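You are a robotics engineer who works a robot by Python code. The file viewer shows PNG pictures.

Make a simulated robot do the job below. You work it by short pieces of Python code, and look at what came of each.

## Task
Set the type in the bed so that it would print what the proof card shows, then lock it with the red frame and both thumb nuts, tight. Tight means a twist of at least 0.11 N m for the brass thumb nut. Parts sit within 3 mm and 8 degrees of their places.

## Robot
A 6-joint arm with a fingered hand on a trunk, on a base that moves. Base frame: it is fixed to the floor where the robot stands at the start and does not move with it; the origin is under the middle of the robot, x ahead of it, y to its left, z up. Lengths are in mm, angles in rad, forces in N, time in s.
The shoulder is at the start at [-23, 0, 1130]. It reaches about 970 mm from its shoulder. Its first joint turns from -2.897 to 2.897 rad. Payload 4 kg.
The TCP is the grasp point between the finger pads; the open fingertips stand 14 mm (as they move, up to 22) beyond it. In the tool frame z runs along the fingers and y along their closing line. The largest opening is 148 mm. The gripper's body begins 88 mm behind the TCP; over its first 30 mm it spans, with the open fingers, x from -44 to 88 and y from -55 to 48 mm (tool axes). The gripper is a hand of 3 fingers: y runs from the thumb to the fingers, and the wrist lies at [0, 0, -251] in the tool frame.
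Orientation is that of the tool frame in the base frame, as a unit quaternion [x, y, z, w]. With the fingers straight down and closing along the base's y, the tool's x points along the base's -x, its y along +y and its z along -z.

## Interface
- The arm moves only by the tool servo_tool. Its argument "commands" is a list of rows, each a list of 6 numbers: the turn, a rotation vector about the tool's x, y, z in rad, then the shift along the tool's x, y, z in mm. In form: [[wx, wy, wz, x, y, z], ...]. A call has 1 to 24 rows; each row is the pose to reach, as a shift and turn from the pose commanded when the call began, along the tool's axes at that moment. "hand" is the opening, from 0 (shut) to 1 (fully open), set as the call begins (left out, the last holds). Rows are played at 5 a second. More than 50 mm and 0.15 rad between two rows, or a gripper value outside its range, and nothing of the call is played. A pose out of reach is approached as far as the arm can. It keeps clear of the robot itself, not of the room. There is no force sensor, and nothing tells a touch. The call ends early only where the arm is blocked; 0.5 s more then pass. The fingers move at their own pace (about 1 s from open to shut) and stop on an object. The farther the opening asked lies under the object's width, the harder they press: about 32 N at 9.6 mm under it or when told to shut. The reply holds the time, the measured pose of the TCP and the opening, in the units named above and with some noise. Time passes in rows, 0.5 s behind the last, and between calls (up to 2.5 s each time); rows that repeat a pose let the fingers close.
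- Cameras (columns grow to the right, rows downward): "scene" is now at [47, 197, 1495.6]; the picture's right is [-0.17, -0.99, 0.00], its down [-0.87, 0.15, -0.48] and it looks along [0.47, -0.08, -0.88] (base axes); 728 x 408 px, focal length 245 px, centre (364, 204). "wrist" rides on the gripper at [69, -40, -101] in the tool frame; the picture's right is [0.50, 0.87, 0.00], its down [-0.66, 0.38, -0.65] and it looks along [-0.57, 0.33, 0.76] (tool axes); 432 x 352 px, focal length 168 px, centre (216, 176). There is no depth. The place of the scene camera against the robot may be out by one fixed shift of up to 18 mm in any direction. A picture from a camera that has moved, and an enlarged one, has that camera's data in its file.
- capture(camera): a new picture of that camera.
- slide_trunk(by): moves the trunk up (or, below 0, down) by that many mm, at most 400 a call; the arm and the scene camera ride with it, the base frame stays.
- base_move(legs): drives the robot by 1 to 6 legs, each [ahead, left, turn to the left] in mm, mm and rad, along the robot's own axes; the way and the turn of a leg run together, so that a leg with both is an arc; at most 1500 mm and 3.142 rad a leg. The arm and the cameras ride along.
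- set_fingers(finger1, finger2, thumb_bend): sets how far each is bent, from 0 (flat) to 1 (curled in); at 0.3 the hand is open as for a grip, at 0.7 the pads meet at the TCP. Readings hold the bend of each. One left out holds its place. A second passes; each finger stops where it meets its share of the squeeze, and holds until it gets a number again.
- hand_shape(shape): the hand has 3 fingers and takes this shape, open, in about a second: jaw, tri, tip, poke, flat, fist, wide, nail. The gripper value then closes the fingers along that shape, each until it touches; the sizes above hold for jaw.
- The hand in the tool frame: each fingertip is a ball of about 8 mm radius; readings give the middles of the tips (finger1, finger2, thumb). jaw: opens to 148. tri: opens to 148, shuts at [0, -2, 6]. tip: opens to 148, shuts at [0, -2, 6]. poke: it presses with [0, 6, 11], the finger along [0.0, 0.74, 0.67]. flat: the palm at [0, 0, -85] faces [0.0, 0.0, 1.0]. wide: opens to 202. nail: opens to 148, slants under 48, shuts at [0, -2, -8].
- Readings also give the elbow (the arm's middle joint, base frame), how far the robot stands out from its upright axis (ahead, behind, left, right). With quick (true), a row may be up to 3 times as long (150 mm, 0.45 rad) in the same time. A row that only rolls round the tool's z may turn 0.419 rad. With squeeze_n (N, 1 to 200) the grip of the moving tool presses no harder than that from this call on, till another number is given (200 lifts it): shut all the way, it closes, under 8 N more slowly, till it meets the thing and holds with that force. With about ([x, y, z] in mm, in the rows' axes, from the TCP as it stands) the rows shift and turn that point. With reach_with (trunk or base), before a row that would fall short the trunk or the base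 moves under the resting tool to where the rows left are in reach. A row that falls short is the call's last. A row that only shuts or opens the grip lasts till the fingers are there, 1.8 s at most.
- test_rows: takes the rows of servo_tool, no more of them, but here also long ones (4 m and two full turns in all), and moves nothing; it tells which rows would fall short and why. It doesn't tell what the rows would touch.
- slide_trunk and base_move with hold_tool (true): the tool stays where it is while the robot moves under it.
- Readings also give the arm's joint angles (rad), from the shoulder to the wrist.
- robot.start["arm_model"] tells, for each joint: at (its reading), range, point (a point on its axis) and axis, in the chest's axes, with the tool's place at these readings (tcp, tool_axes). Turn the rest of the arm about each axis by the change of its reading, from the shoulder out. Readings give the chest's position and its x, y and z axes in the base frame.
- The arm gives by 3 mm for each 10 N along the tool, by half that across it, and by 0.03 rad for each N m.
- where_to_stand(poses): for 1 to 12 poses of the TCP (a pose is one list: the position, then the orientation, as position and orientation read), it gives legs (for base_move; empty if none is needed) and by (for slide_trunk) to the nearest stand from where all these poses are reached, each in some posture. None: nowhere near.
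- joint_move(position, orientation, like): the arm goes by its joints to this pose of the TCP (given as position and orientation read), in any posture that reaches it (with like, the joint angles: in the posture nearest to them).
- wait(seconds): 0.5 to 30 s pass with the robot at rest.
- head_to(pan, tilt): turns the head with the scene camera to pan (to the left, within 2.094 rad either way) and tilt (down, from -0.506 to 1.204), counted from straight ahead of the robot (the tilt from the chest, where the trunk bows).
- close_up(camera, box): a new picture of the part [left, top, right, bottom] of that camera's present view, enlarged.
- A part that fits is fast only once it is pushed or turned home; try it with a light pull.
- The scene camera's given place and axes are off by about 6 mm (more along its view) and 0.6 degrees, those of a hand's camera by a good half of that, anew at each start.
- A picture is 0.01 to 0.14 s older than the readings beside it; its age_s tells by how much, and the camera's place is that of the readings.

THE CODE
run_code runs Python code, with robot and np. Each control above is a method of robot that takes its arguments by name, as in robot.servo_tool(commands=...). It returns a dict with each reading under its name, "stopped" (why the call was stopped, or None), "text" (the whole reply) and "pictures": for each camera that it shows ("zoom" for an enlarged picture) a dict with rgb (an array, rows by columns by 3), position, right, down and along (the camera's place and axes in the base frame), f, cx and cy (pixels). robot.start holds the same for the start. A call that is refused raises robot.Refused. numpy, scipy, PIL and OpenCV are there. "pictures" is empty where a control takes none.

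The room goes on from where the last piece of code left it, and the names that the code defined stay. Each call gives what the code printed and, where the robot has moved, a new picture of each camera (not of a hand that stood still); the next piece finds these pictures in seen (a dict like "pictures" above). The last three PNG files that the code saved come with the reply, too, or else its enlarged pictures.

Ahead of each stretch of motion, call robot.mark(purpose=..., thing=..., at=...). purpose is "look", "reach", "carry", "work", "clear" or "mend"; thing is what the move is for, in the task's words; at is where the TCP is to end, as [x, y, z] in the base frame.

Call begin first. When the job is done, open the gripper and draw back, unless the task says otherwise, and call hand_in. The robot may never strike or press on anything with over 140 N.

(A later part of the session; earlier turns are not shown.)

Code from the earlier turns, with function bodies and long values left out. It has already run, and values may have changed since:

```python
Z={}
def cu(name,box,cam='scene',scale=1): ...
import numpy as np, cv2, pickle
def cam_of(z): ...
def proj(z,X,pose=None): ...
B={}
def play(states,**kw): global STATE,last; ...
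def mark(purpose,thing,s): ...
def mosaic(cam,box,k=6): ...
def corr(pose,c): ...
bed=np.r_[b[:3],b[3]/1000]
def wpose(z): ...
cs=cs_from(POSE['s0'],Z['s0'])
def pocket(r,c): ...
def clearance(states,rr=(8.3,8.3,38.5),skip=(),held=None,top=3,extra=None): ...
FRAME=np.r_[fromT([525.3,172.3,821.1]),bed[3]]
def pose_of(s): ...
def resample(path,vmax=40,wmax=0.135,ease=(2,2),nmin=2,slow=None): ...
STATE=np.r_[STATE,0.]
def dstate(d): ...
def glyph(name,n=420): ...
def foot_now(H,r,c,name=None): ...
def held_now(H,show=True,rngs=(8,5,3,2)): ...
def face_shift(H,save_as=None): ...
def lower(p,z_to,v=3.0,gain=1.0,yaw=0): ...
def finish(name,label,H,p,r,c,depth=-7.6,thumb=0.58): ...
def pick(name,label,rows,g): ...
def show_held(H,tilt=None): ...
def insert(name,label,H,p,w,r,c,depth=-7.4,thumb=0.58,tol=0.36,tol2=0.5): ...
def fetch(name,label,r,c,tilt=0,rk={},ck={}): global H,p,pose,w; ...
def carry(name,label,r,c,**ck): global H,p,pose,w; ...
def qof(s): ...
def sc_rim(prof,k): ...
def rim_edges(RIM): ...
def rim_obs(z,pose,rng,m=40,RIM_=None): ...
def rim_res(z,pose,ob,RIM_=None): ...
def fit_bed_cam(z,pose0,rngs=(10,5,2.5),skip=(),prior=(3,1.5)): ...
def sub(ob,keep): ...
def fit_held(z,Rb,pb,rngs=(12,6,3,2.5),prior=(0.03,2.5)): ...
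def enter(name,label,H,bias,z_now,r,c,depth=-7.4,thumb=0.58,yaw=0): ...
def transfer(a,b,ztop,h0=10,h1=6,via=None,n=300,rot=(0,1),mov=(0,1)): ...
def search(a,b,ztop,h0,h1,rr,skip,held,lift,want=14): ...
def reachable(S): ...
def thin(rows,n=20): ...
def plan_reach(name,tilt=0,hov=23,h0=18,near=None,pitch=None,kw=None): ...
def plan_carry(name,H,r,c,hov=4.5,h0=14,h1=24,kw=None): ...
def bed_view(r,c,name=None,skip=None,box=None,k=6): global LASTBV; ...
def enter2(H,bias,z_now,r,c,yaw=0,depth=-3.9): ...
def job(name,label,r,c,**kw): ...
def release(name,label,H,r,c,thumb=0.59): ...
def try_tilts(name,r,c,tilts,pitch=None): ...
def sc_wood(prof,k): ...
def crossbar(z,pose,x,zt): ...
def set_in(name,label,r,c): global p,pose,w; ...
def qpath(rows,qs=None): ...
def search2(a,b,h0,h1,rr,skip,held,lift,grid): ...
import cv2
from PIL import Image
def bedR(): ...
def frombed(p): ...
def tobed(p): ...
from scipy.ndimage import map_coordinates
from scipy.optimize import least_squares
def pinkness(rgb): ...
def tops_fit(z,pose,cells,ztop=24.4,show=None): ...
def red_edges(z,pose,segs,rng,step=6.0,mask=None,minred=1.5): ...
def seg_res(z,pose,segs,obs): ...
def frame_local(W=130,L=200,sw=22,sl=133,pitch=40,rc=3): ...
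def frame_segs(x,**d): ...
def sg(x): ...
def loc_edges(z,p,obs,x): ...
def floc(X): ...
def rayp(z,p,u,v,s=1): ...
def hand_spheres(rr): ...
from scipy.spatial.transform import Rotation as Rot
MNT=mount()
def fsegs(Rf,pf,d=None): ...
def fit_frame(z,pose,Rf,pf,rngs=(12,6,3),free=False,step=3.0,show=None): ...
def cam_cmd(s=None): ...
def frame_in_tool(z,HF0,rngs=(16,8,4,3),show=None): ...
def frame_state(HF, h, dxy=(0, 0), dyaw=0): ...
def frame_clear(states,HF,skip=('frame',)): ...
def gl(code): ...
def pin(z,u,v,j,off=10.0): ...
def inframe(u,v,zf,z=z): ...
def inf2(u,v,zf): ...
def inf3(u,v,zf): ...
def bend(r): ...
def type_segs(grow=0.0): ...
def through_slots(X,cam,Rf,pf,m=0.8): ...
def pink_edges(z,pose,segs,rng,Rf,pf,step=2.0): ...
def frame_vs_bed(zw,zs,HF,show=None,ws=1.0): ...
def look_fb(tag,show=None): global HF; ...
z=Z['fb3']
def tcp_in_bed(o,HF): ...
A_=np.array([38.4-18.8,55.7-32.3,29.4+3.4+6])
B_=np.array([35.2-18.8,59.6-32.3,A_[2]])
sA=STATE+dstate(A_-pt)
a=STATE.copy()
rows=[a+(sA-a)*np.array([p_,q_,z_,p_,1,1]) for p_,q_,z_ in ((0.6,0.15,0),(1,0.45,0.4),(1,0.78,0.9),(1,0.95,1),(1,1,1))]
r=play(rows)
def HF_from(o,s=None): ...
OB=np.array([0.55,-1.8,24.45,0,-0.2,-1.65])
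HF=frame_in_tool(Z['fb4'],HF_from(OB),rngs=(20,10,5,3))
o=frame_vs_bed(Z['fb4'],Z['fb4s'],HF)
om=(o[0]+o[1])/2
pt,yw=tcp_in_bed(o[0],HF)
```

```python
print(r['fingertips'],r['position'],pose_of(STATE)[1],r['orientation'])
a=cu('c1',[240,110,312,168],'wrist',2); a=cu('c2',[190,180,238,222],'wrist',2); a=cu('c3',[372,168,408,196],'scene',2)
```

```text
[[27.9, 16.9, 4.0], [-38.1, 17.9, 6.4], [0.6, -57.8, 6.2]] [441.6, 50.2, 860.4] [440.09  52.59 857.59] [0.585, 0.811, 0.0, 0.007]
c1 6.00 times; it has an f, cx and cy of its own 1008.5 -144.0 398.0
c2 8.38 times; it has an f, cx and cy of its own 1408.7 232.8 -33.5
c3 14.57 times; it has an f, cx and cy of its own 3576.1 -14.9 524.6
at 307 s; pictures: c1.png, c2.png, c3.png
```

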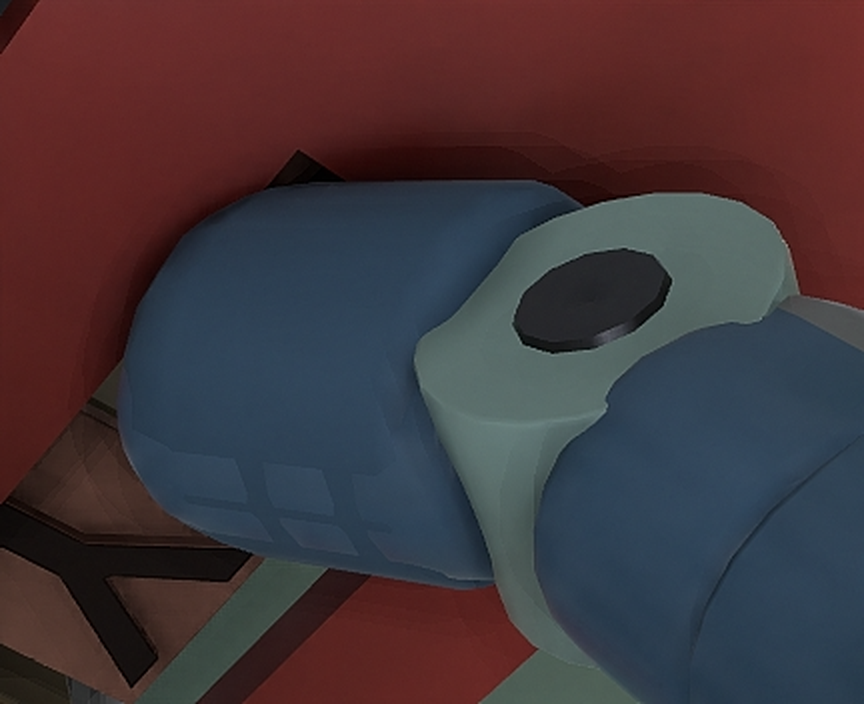

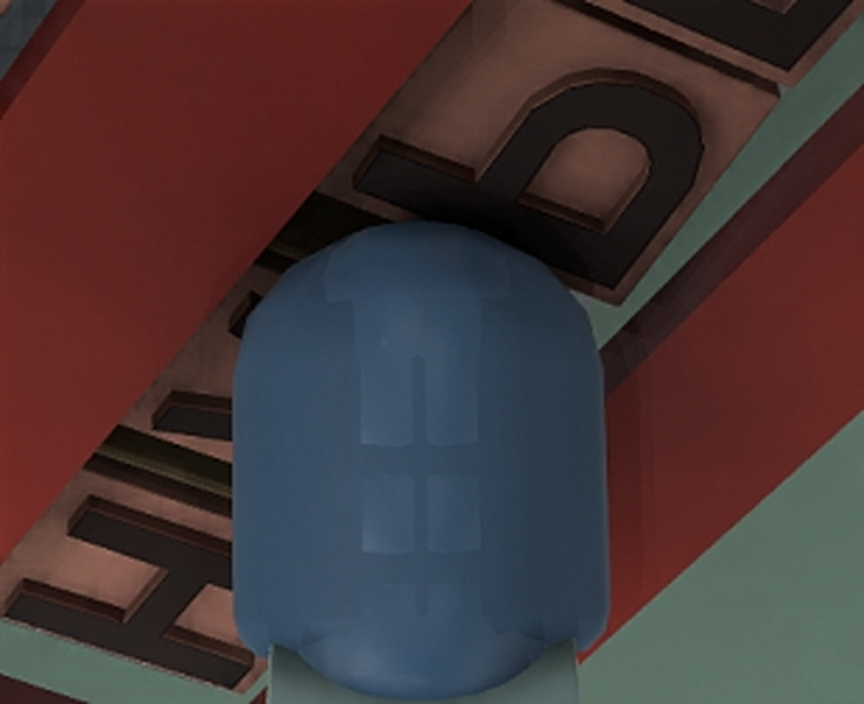

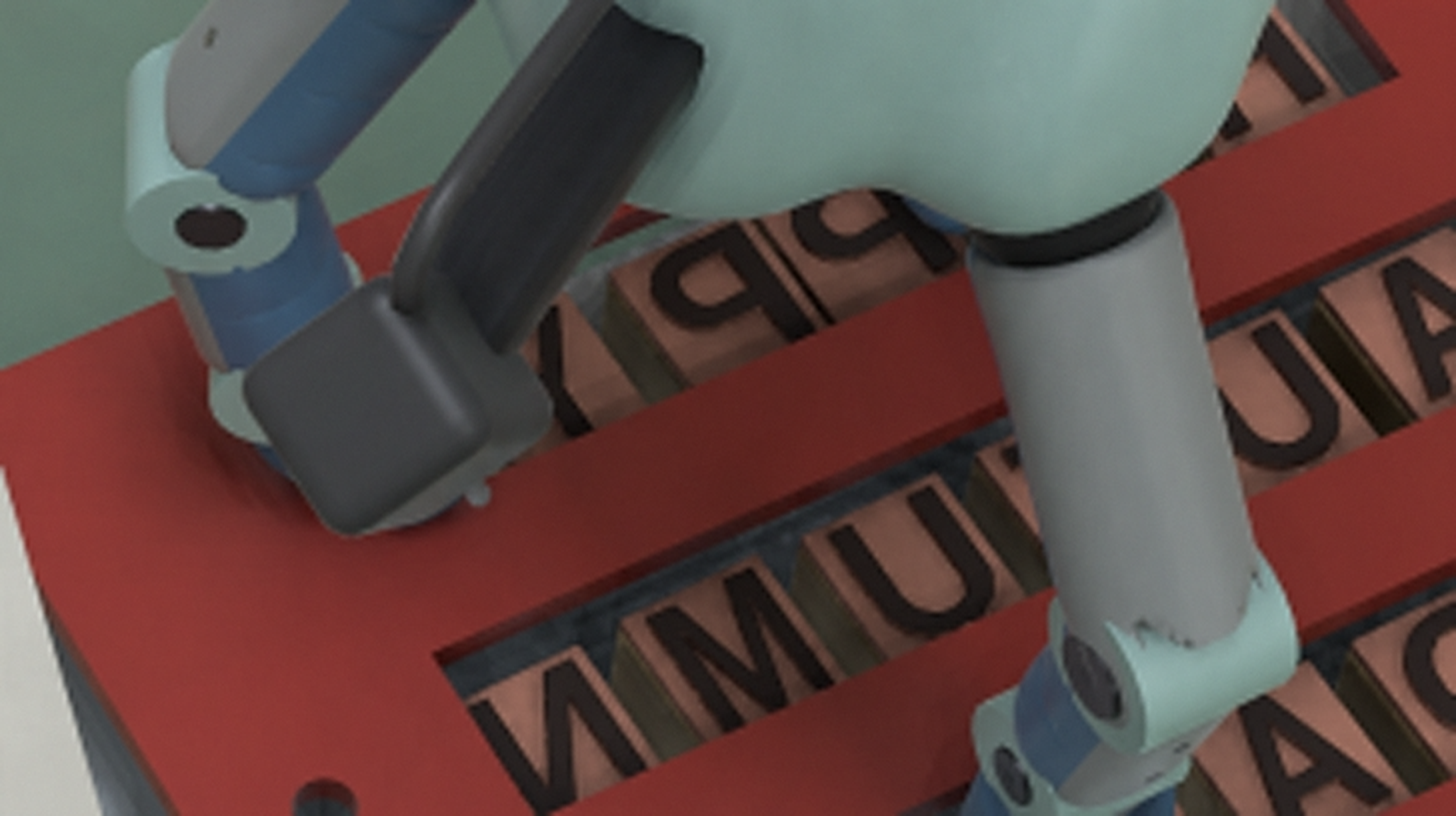

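```python
a=STATE.copy()
rows=[a+dstate(d) for d in ([0,-2.5,0.3],[0,-6,0.6],[0,-9,1.0],[0,-10,3.5],[0,-10,8],[0,-10,11])]
mark('mend','P type',rows[-1])
r=play(rows); print(r['fingertips'],r['position'],pose_of(STATE)[1])
HF=HF_from(OB)
o=look_fb('fb5',show='fb')
Image.fromarray(Z['fb5']['rgb']).save('fb5w.png')
```

```text
[[30.8, 21.6, 6.3], [-35.0, 18.5, 7.2], [0.6, -57.8, 6.2]] [443.5, 42.3, 867.8] [443.36  43.14 868.59]
 frame in tool [-14.6  -18.51  19.23] moved [ 0.38  0.69  0.91 -0.1   0.11 -0.07] n 387 e 0.10
fb5s 6.00 times; it has an f, cx and cy of its own 1472.5 136.0 276.0
 tilt in tool [0.07 0.24 1.47]
 wrist only  [ 0.61 -1.98 24.32 -0.01 -0.   -1.64] grow -0.24 324 0 e 0.45 arm err [-0.21 -0.06 -0.44]
 wrist+scene [ 0.55 -2.04 24.29 -0.   -0.13 -1.67] grow -0.25 323 276 e 0.55 arm err [-0.27 -0.12 -0.46]
at 308 s; pictures: scene, wrist, fb5s.png, fb.png, fb5w.png
```

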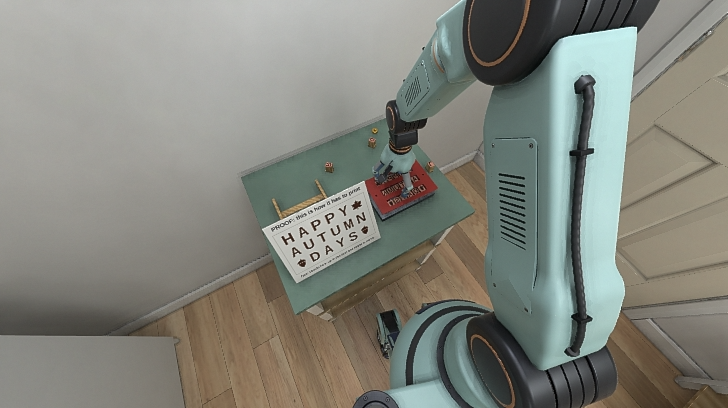

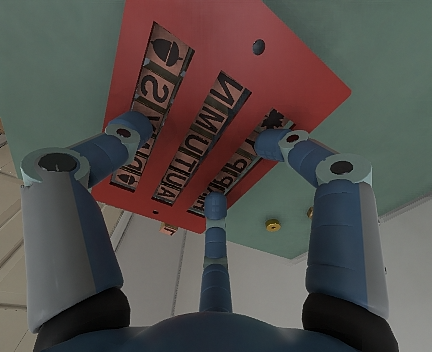

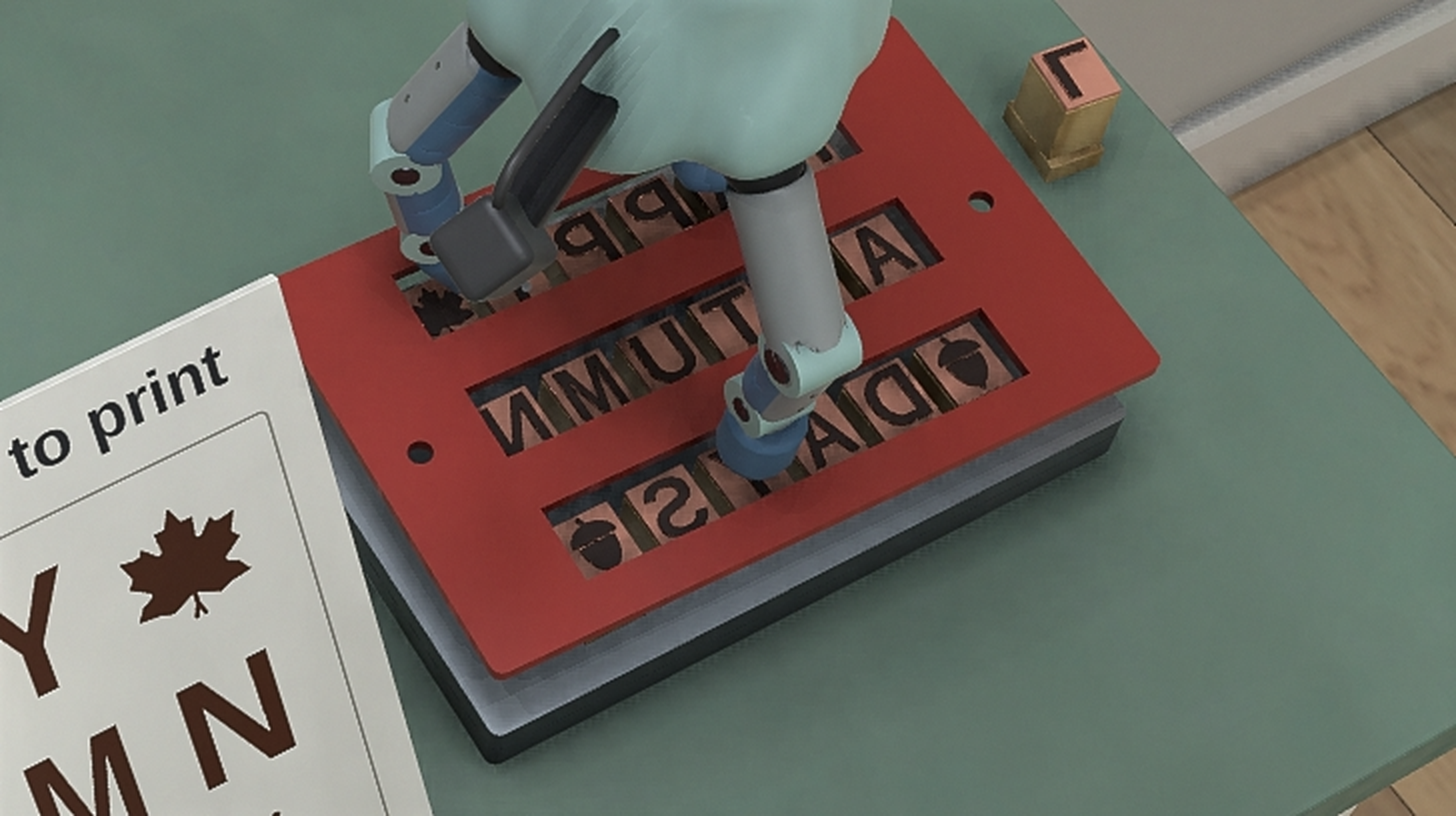

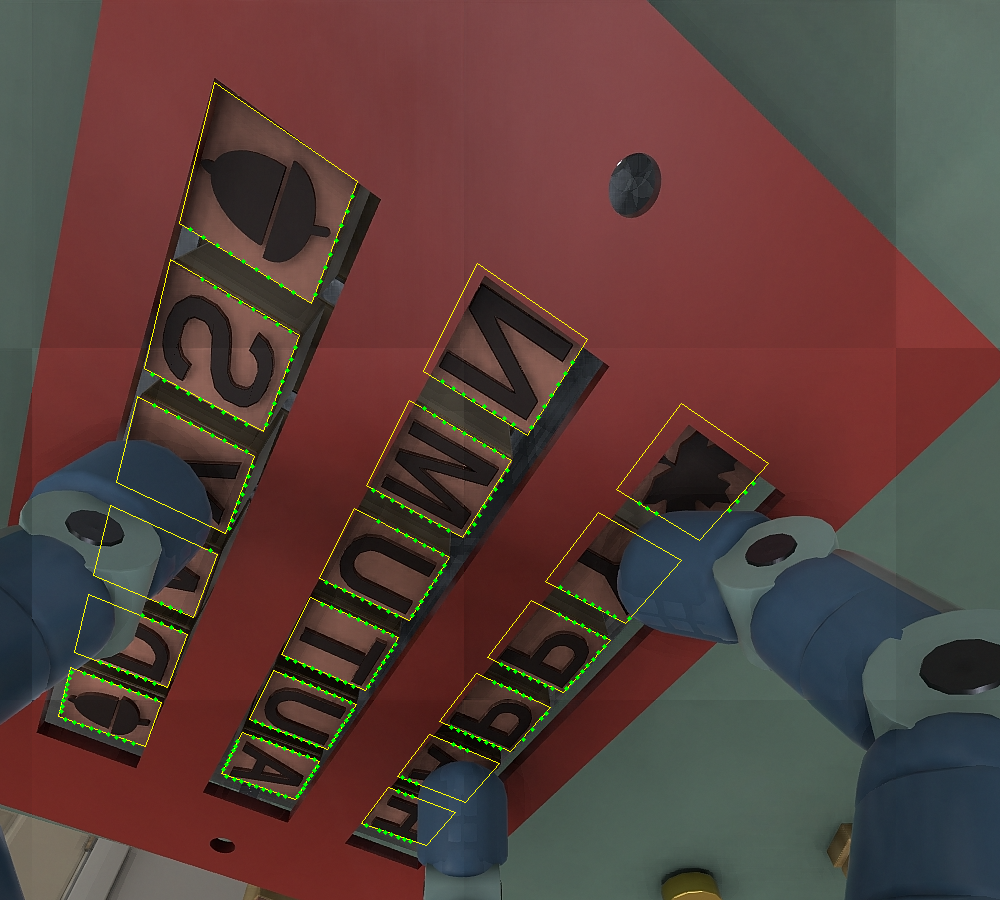

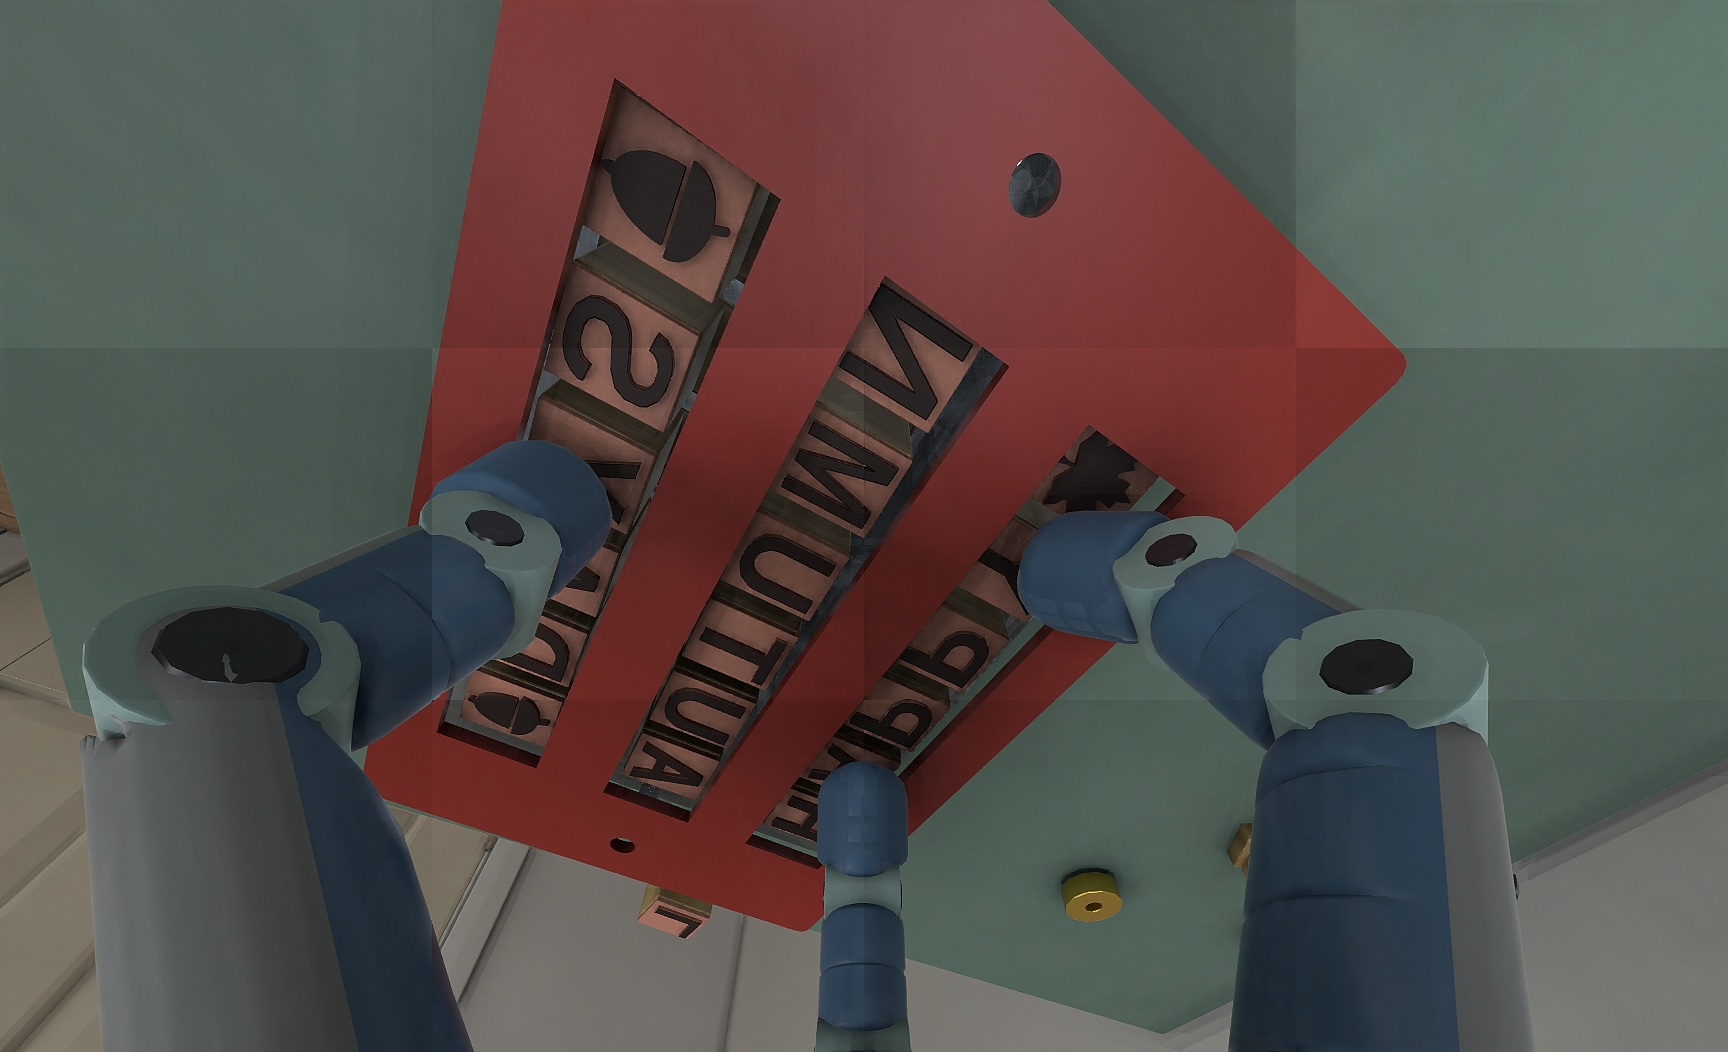

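```python
OB=(o[0]+o[1])/2
pt,yw=tcp_in_bed(OB,HF); print(pt,yw)
A_=np.array([53+57.,-116.5,13.0])
sA=STATE+dstate(A_-pt); sA[3]-=yw; sA[4:]=0
FRAME[:]=np.r_[frombed(OB[:3])[:2],frombed(OB[:3])[2]+5,bed[3]+np.radians(OB[5])]
P=transfer(STATE,sA,873,h0=1,h1=34)
print(sA,clearance(P[::3],rr=(38,38,57),top=6))
rows=resample(P); print(np.round(rows,1)); print(reachable(rows))
```

```text
[19.09 12.61 48.51] -0.18236651792719957
[ 521.85 -238.03  833.08 -180.6     0.      0.  ] [(2.0, 'frame', 107, 16), (8.2, 'bed', 107, 14), (8.4, 'Y1', 0, 14), (8.5, 'leaf', 0, 0), (8.7, 'Y2', 0, 0), (8.8, 'P1', 0, 7)]
[[ 438.6 -117.4  872.4 -180.8   -0.3   -0.1]
 [ 453.4 -138.8  873.  -180.7   -0.2   -0.1]
 [ 475.6 -171.   873.  -180.7   -0.2   -0.1]
 [ 497.8 -203.1  873.  -180.7   -0.1   -0. ]
 [ 519.8 -235.1  870.3 -180.6   -0.    -0. ]
 [ 521.9 -238.   846.1 -180.6    0.     0. ]
 [ 521.9 -238.   833.1 -180.6    0.     0. ]]
every row is in reach
at 308 s; pictures: scene, wrist
```

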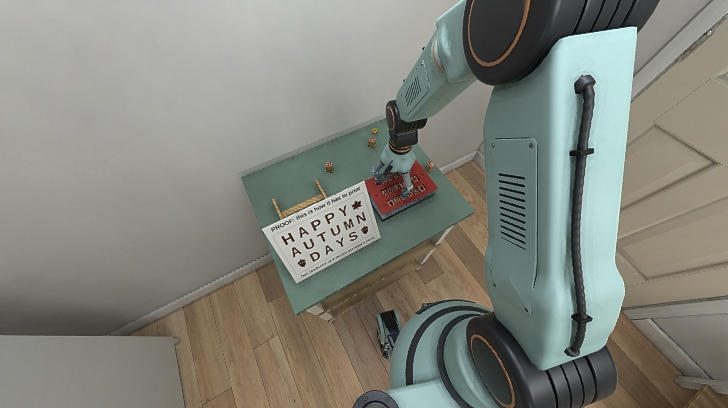

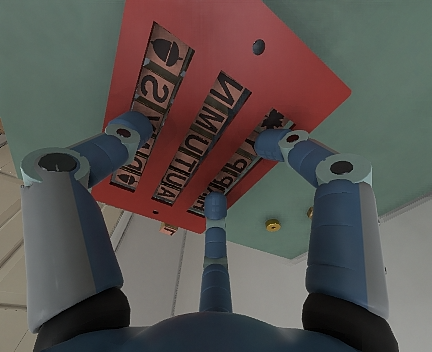

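```python
rows=[np.array(x) for x in rows[:4]]+[sA+np.array([-7,9,39,0,0,0]),sA+np.array([0,-1.5,33,0,0,0]),sA+np.array([0,-1.5,18,0,0,0]),sA+np.array([0,-0.5,5,0,0,0]),sA]
print(clearance(rows,rr=(38,38,57),top=3,skip=tuple(k for k in B if k!='L')))
mark('mend','red frame',sA+dstate([0,8,0]))
r=play(rows); print(r['fingertips'],r['position'],pose_of(STATE)[1])
zw=mosaic('wrist',[0,0,432,264],4); Z['fb6']=zw
Image.fromarray(zw['rgb']).save('fb6w.png')
zs=cu('fb6s',[362,158,442,226],'scene',2)
HF=frame_in_tool(zw,HF_from(OB),rngs=(20,10,5,3))
print('thumb in frame',HF[0].T@(np.array([0,-57,6])-HF[1]))
```

```text
[(2.0, 'frame', 8, 16), (8.2, 'bed', 8, 14), (16.2, 'L', 8, 15)]
[[30.8, 21.6, 6.3], [-35.0, 18.5, 7.2], [0.6, -57.8, 6.2]] [571.0, -48.9, 833.5] [571.46 -49.18 833.08]
fb6s 6.00 times; it has an f, cx and cy of its own 1472.5 136.0 276.0
 frame in tool [ 114.09 -110.93  -16.3 ] moved [-0.9   0.19  1.03  0.07 -0.16  0.09] n 48 e 0.04
thumb in frame [  56.77 -112.66  -22.52]
at 311 s; pictures: scene, wrist, fb6w.png, fb6s.png
```

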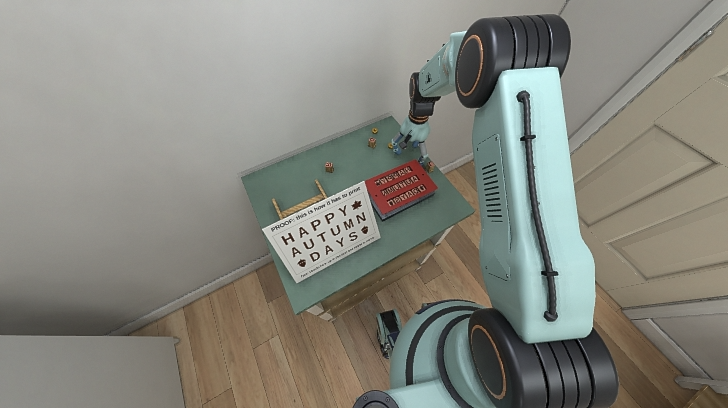

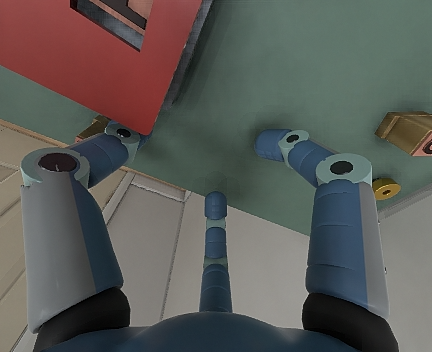

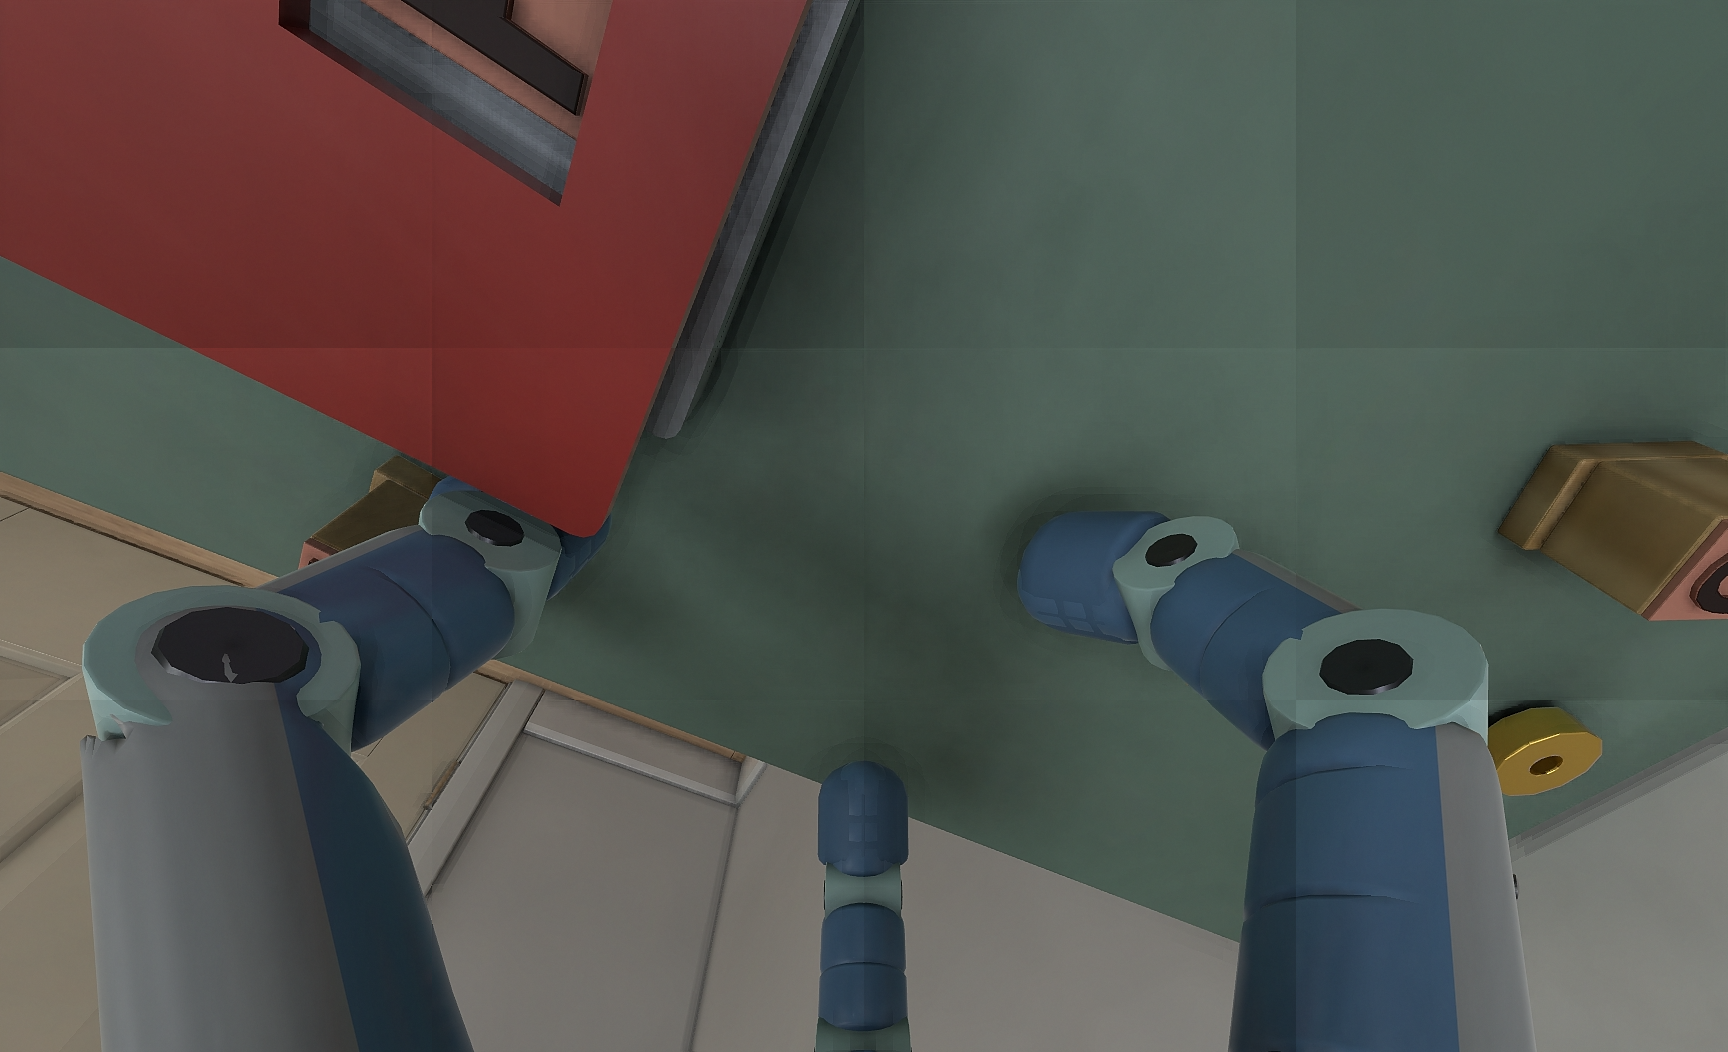

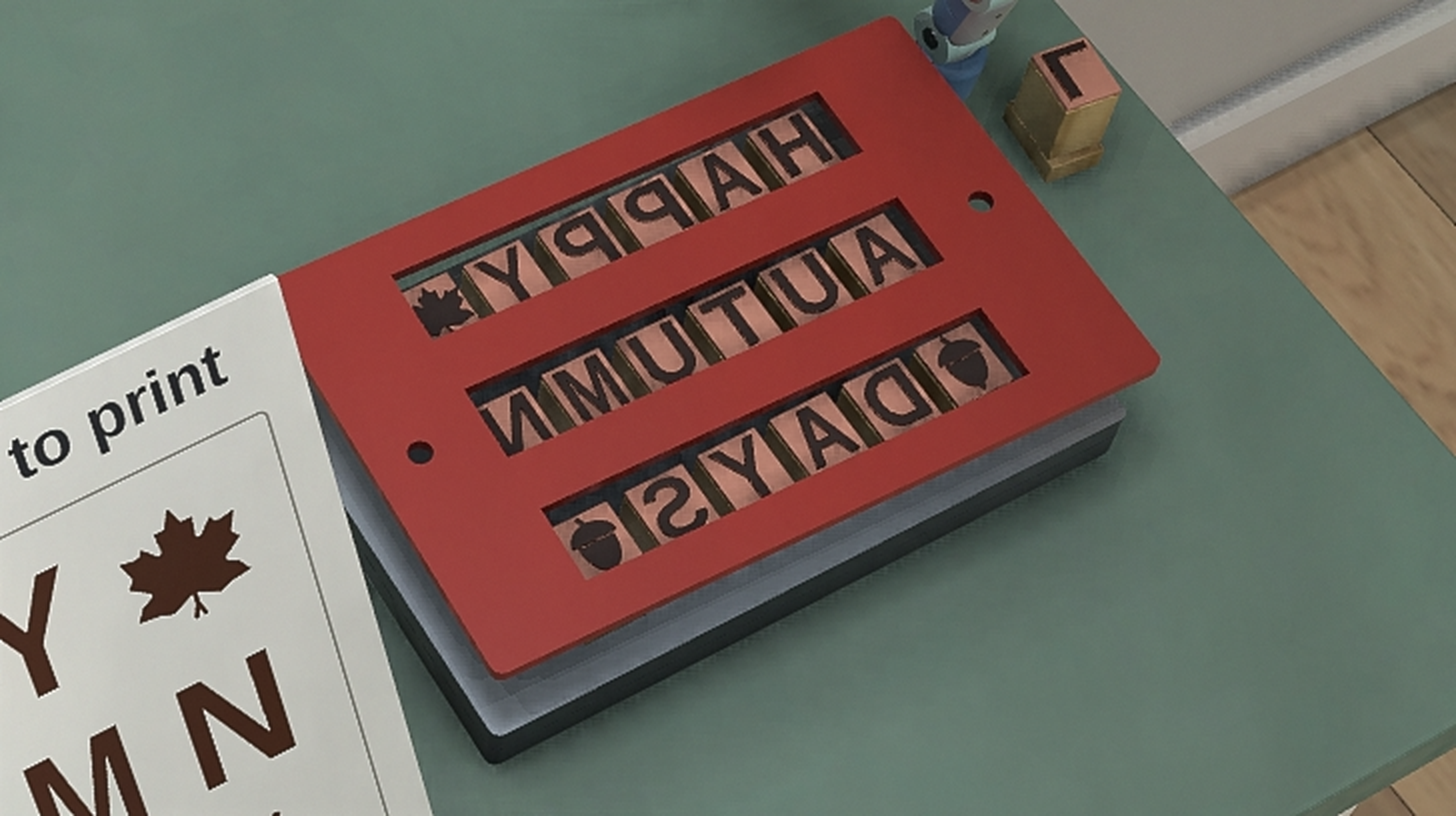

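```python
def scene_frame(tag,o0,rngs=(24,12,6,3)):
    zs=cu(tag,[362,158,442,226],'scene',2); ps=corr(cam_of(zs),cs)
    Rf=bedR()@Rot.from_rotvec(np.radians(o0[3:6])).as_matrix(); pf=frombed(o0[:3])+Rf@np.array([0,0,5.])
    R_,p_,x,n,e=fit_frame(zs,ps,Rf,pf,rngs=rngs)
    o_=np.r_[tobed(p_-R_@np.array([0,0,5.])),np.degrees(Rot.from_matrix(bedR().T@R_).as_rotvec())]
    print(' frame in bed',np.round(o_,2),n,round(e,2)); return o_
scene_frame('fb6s',OB)
a=STATE.copy()
rows=[a+dstate([0,d,0]) for d in (2.2,3.6,4.7,5.8,6.9,8.0)]
mark('work','red frame',rows[-1])
r=play(rows); print(r['fingertips'],r['position'],pose_of(STATE)[1])
o1=scene_frame('fb7s',np.array([0,0,12,4,0,0.]))
```

```text
fb6s 6.00 times; it has an f, cx and cy of its own 1472.5 136.0 276.0
 frame in bed [ 0.29 -1.83 24.96  0.09 -0.06 -1.64] 510 0.06
[[30.8, 21.6, 6.3], [-35.0, 18.5, 7.2], [0.6, -57.8, 6.2]] [568.3, -43.5, 832.6] [568.85 -41.62 833.08]
fb7s 6.00 times; it has an f, cx and cy of its own 1472.5 136.0 276.0
 frame in bed [-0.13 -0.01 14.97  8.94 -0.07 -0.57] 451 0.09
at 313 s; pictures: scene, wrist, fb6s.png, fb7s.png
```

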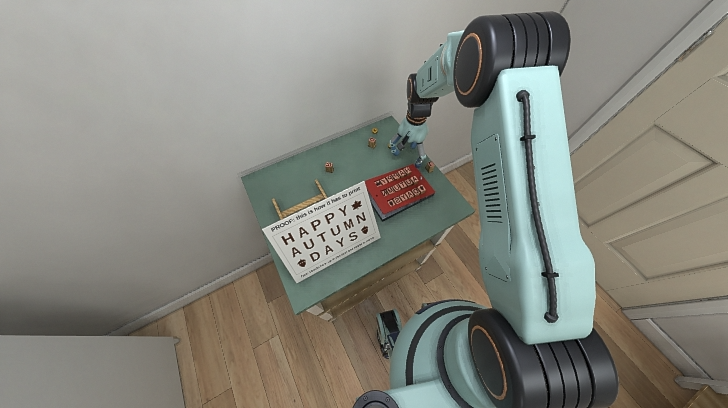

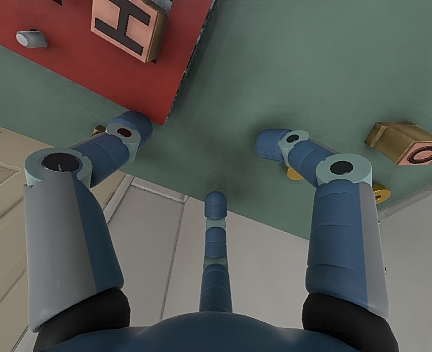

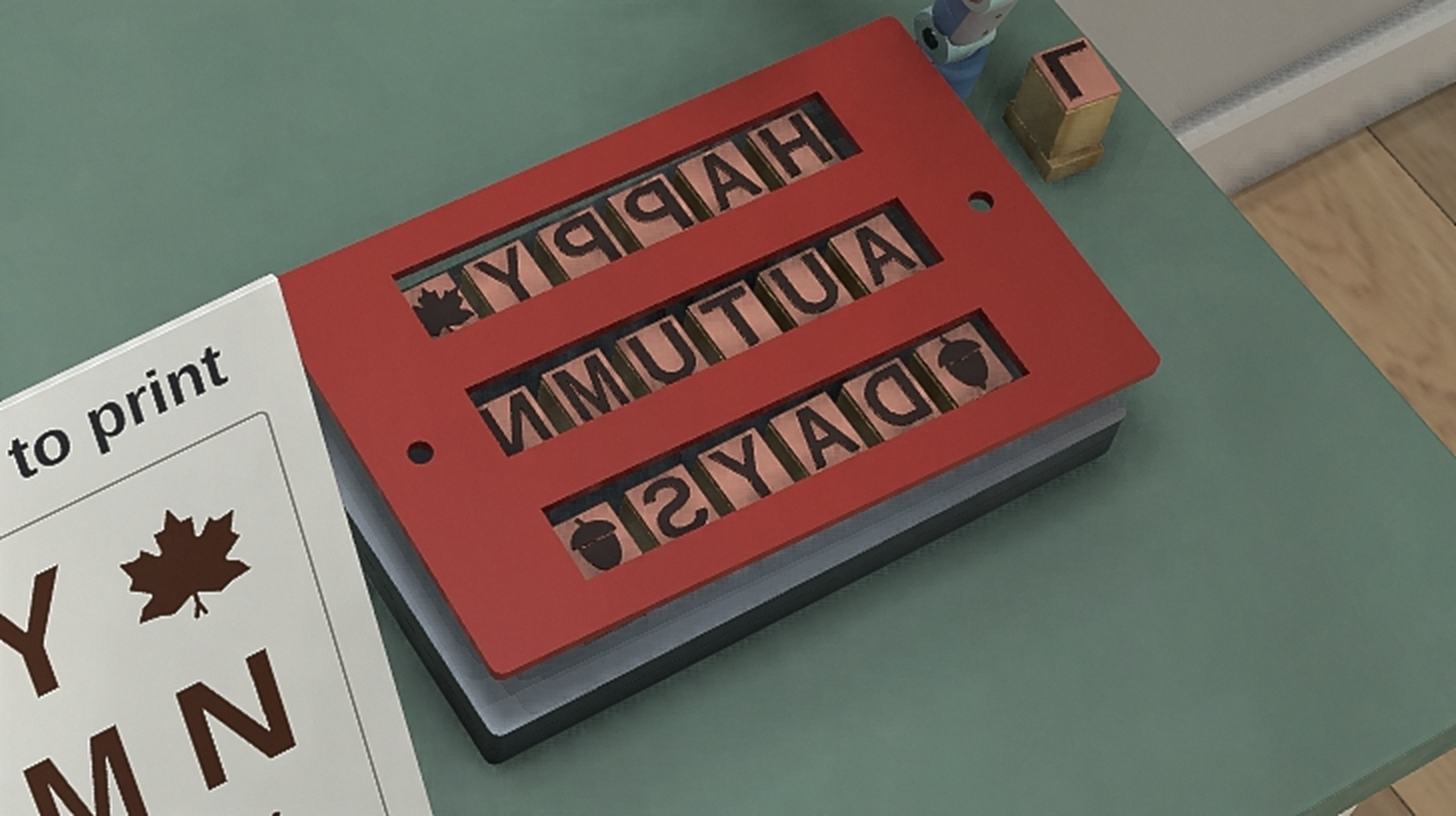

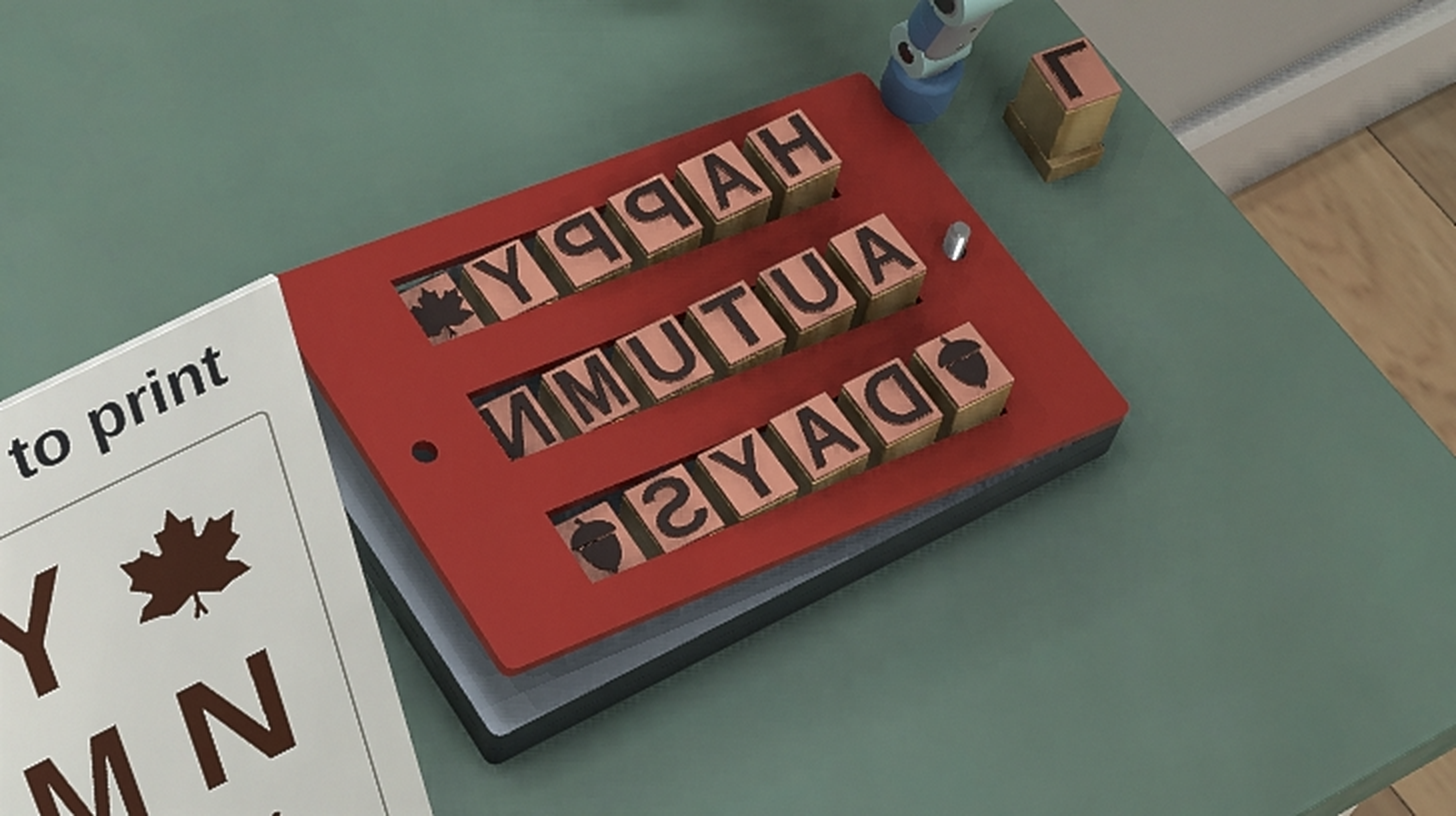

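```python
zs=cu('le',[378,174,410,210],'scene',2); ps=corr(cam_of(zs),cs)
Rf=bedR()@Rot.from_rotvec(np.radians(o1[3:6])).as_matrix(); pf=frombed(o1[:3])+Rf@np.array([0,0,5.])
im=cv2.resize(zs['rgb'],None,fx=2,fy=2,interpolation=cv2.INTER_CUBIC)
for A,Bb in type_segs(-0.25):
    off=bedR()@np.array([-0.5,-0.2,0])
    P=proj(zs,np.array([A+off,Bb+off]),ps)*2; cv2.line(im,tuple(int(v) for v in P[0]),tuple(int(v) for v in P[1]),(255,255,0),1)
Image.fromarray(im).save('le2.png')
for tag in ('bed17','fb6s','fb7s'):
    z=Z[tag]; p_=corr(cam_of(z),cs)
    # centroid of each glyph, on the plane of the letters
    out=[]
    for (r_,c_) in [(0,5),(1,5),(2,5),(0,4),(1,4),(2,4),(1,3)]:
        p0=tobed(pocket(r_,c_)); g=np.stack(np.meshgrid(np.arange(-6,10.5,0.2),np.arange(-9,4,0.2),indexing='ij'),-1)
        X=frombed(np.c_[g.reshape(-1,2)+p0[:2],np.full(g.size//2,25.0)]); P=proj(z,X,p_)
        v=map_coordinates(z['rgb'][...,0].astype(float),[P[:,1]-.5,P[:,0]-.5],order=1).reshape(g.shape[:2])
        out.append(v)
    if tag=='bed17': ref=out
    elif tag=='fb6s': ref=[ref[0],ref[1],out[2]]+ref[3:]
    if tag!='bed17':
        res_=[]
        for a_,b_ in zip(ref,out):
            t_=a_[14:-14,14:-14].astype(np.float32); m=cv2.matchTemplate(b_.astype(np.float32),t_,cv2.TM_CCOEFF_NORMED)
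            i,j=np.unravel_index(m.argmax(),m.shape); res_.append((round((i-14)*.2,1),round((j-14)*.2,1),round(float(m.max()),2)))
        print(tag,res_)
```

```text
le 11.33 times; it has an f, cx and cy of its own 2781.4 24.0 340.0
fb6s [(np.float64(0.0), np.float64(0.0), 0.99), (np.float64(-0.6), np.float64(0.0), 0.98), (np.float64(0.0), np.float64(0.0), 1.0), (np.float64(0.0), np.float64(-0.2), 0.99), (np.float64(2.6), np.float64(0.8), 0.94), (np.float64(0.4), np.float64(0.0), 0.98), (np.float64(0.0), np.float64(0.0), 0.99)]
fb7s [(np.float64(0.0), np.float64(0.2), 0.99), (np.float64(-0.8), np.float64(0.0), 0.99), (np.float64(-0.2), np.float64(0.2), 0.99), (np.float64(0.0), np.float64(0.0), 0.99), (np.float64(2.6), np.float64(0.8), 0.97), (np.float64(0.4), np.float64(0.2), 0.99), (np.float64(0.0), np.float64(0.0), 1.0)]
at 314 s; pictures: le.png, le2.png
```

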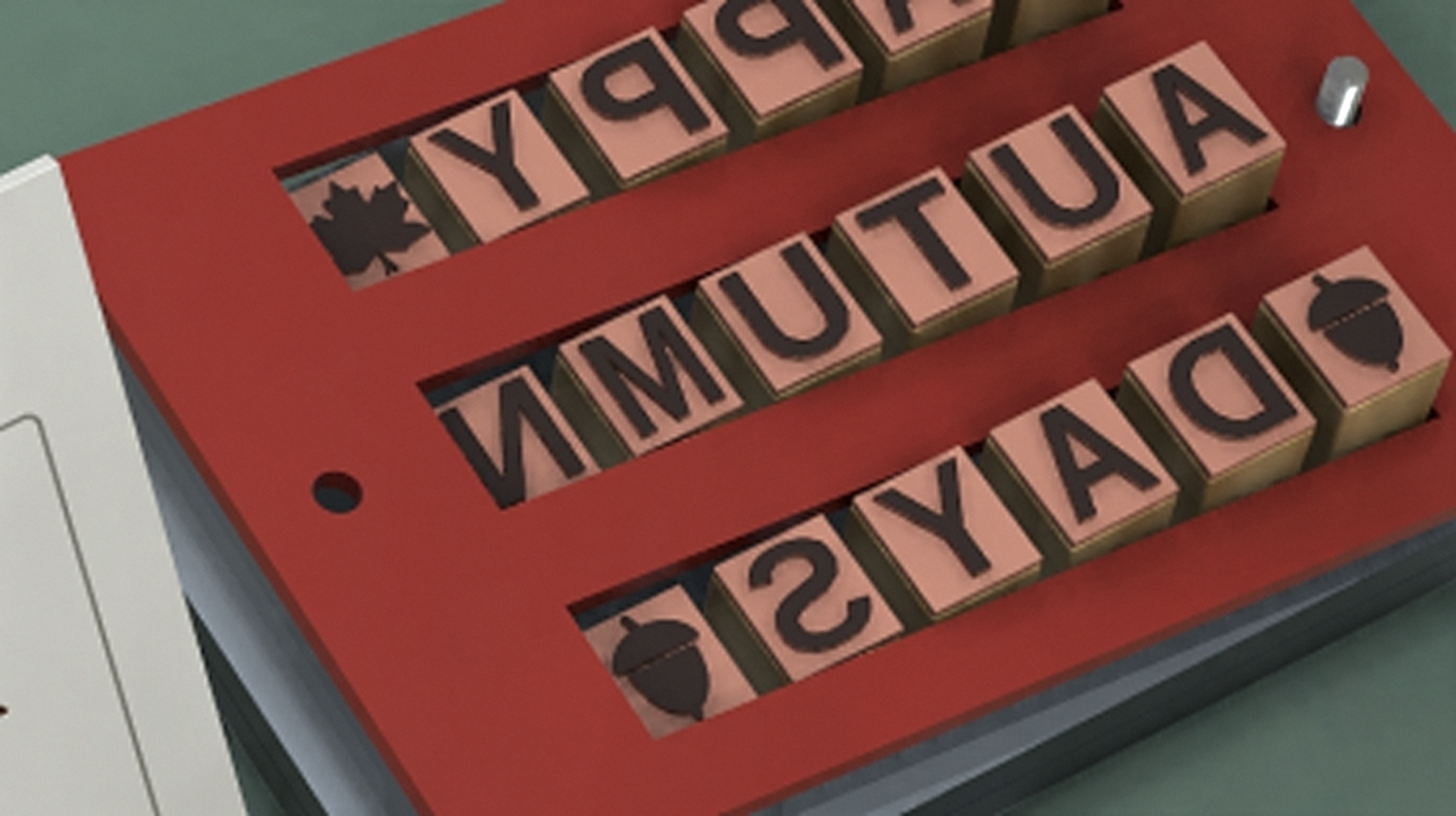

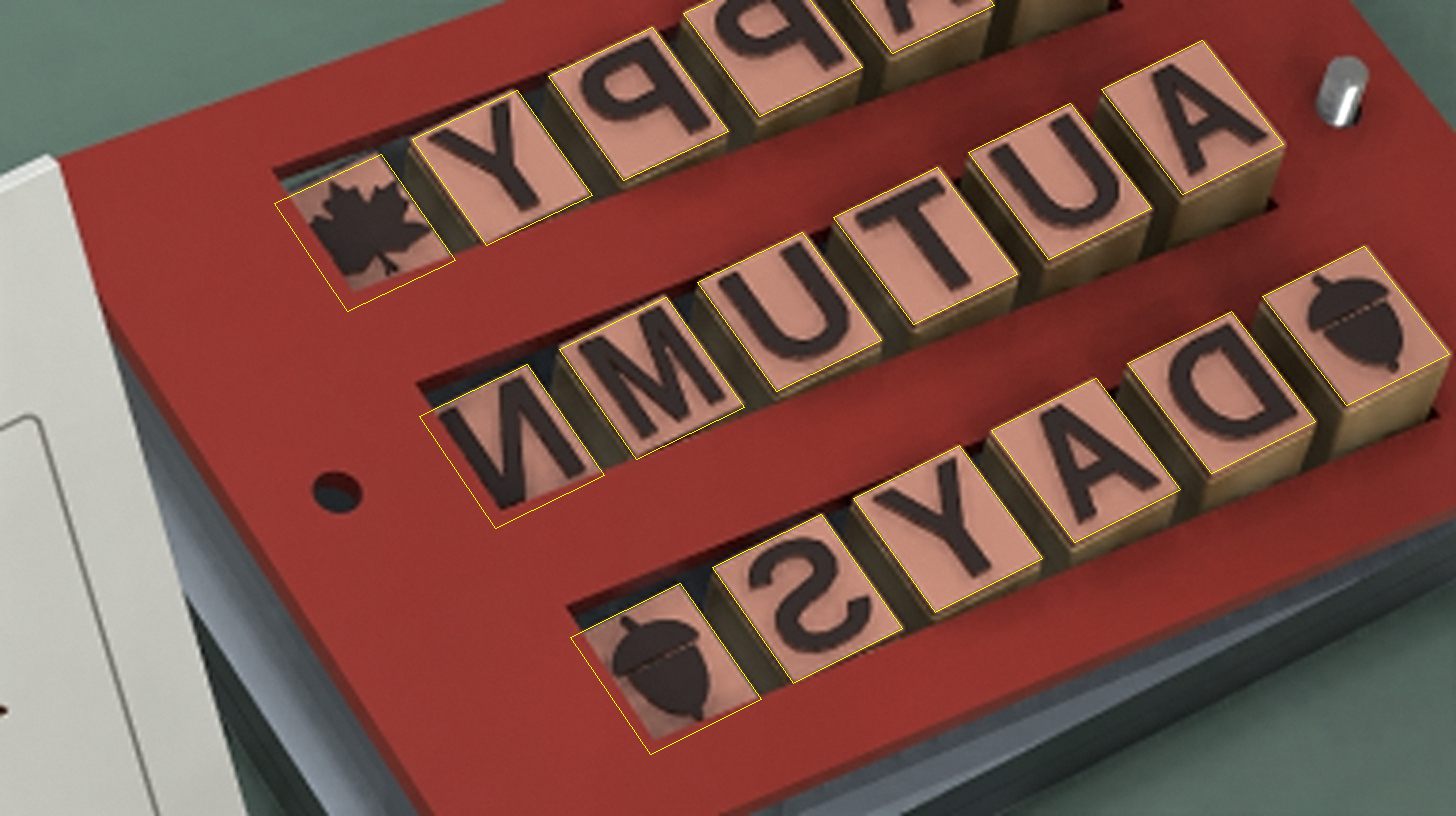

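```python
zz=cu('studR',[8,20,56,59],'wrist',2)
def hole_fit(z,HFk,y0=86):
    cp=(HFk[0].T@MNT[0],HFk[0].T@(MNT[1]-HFk[1]))
    A=np.radians(np.arange(0,361,10)); 
    def sgs(x): 
        C=np.c_[x[0]+x[2]*np.cos(-A),x[1]+x[2]*np.sin(-A),0*A]; return [(C[i],C[i+1]) for i in range(len(A)-1)]
    x=np.array([0,y0,3.5])
    for rng in (8,4):
        ob=red_edges(z,cp,sgs(x),rng); x=least_squares(lambda x: seg_res(z,cp,sgs(x),ob),x,loss='cauchy',f_scale=0.4).x
    return x,len(ob)
HF4=frame_in_tool(Z['fb4'],(np.array([[0,1,0],[1,0,0],[0,0,-1.]])@Rot.from_rotvec([0,0,np.radians(-1.4)]).as_matrix(),np.array([-23.3,-19.26,11.27])),rngs=(20,10,5,3))
print('hole',hole_fit(Z['fb4'],HF4))
z=Z['studL_top']; p_=wpose(z)
def onzp(z,p_,u,v,h,s=1):
    o_,d=rayp(z,p_,u,v,s); return o_+d*(h-o_[2])/d[2]
im=z['rgb']; m=(im.min(2)>225); ys,xs=np.nonzero(m); X=np.array([onzp(z,p_,u+.5,v+.5,835.5) for u,v in zip(xs[::7],ys[::7])])
print('flat top radius',2*np.sqrt(np.linalg.eigvalsh(np.cov(X[:,:2].T))),tobed(X.mean(0)))
print('outer', np.linalg.norm(onzp(z,p_,205,121,834.5)-onzp(z,p_,226,270,834.5)))
```

```text
studR 9.00 times; it has an f, cx and cy of its own 1512.7 1872.0 1404.5
 frame in tool [-23.3  -19.26  11.27] moved [ 0.    0.   -0.    0.37  0.59  0.28] n 374 e 0.08
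hole (array([-0.01, 85.99,  3.49]), 28)
flat top radius [1.93 1.95] [-0.38 83.99 15.86]
outer 5.982088149588229
at 314 s; pictures: studR.png
```

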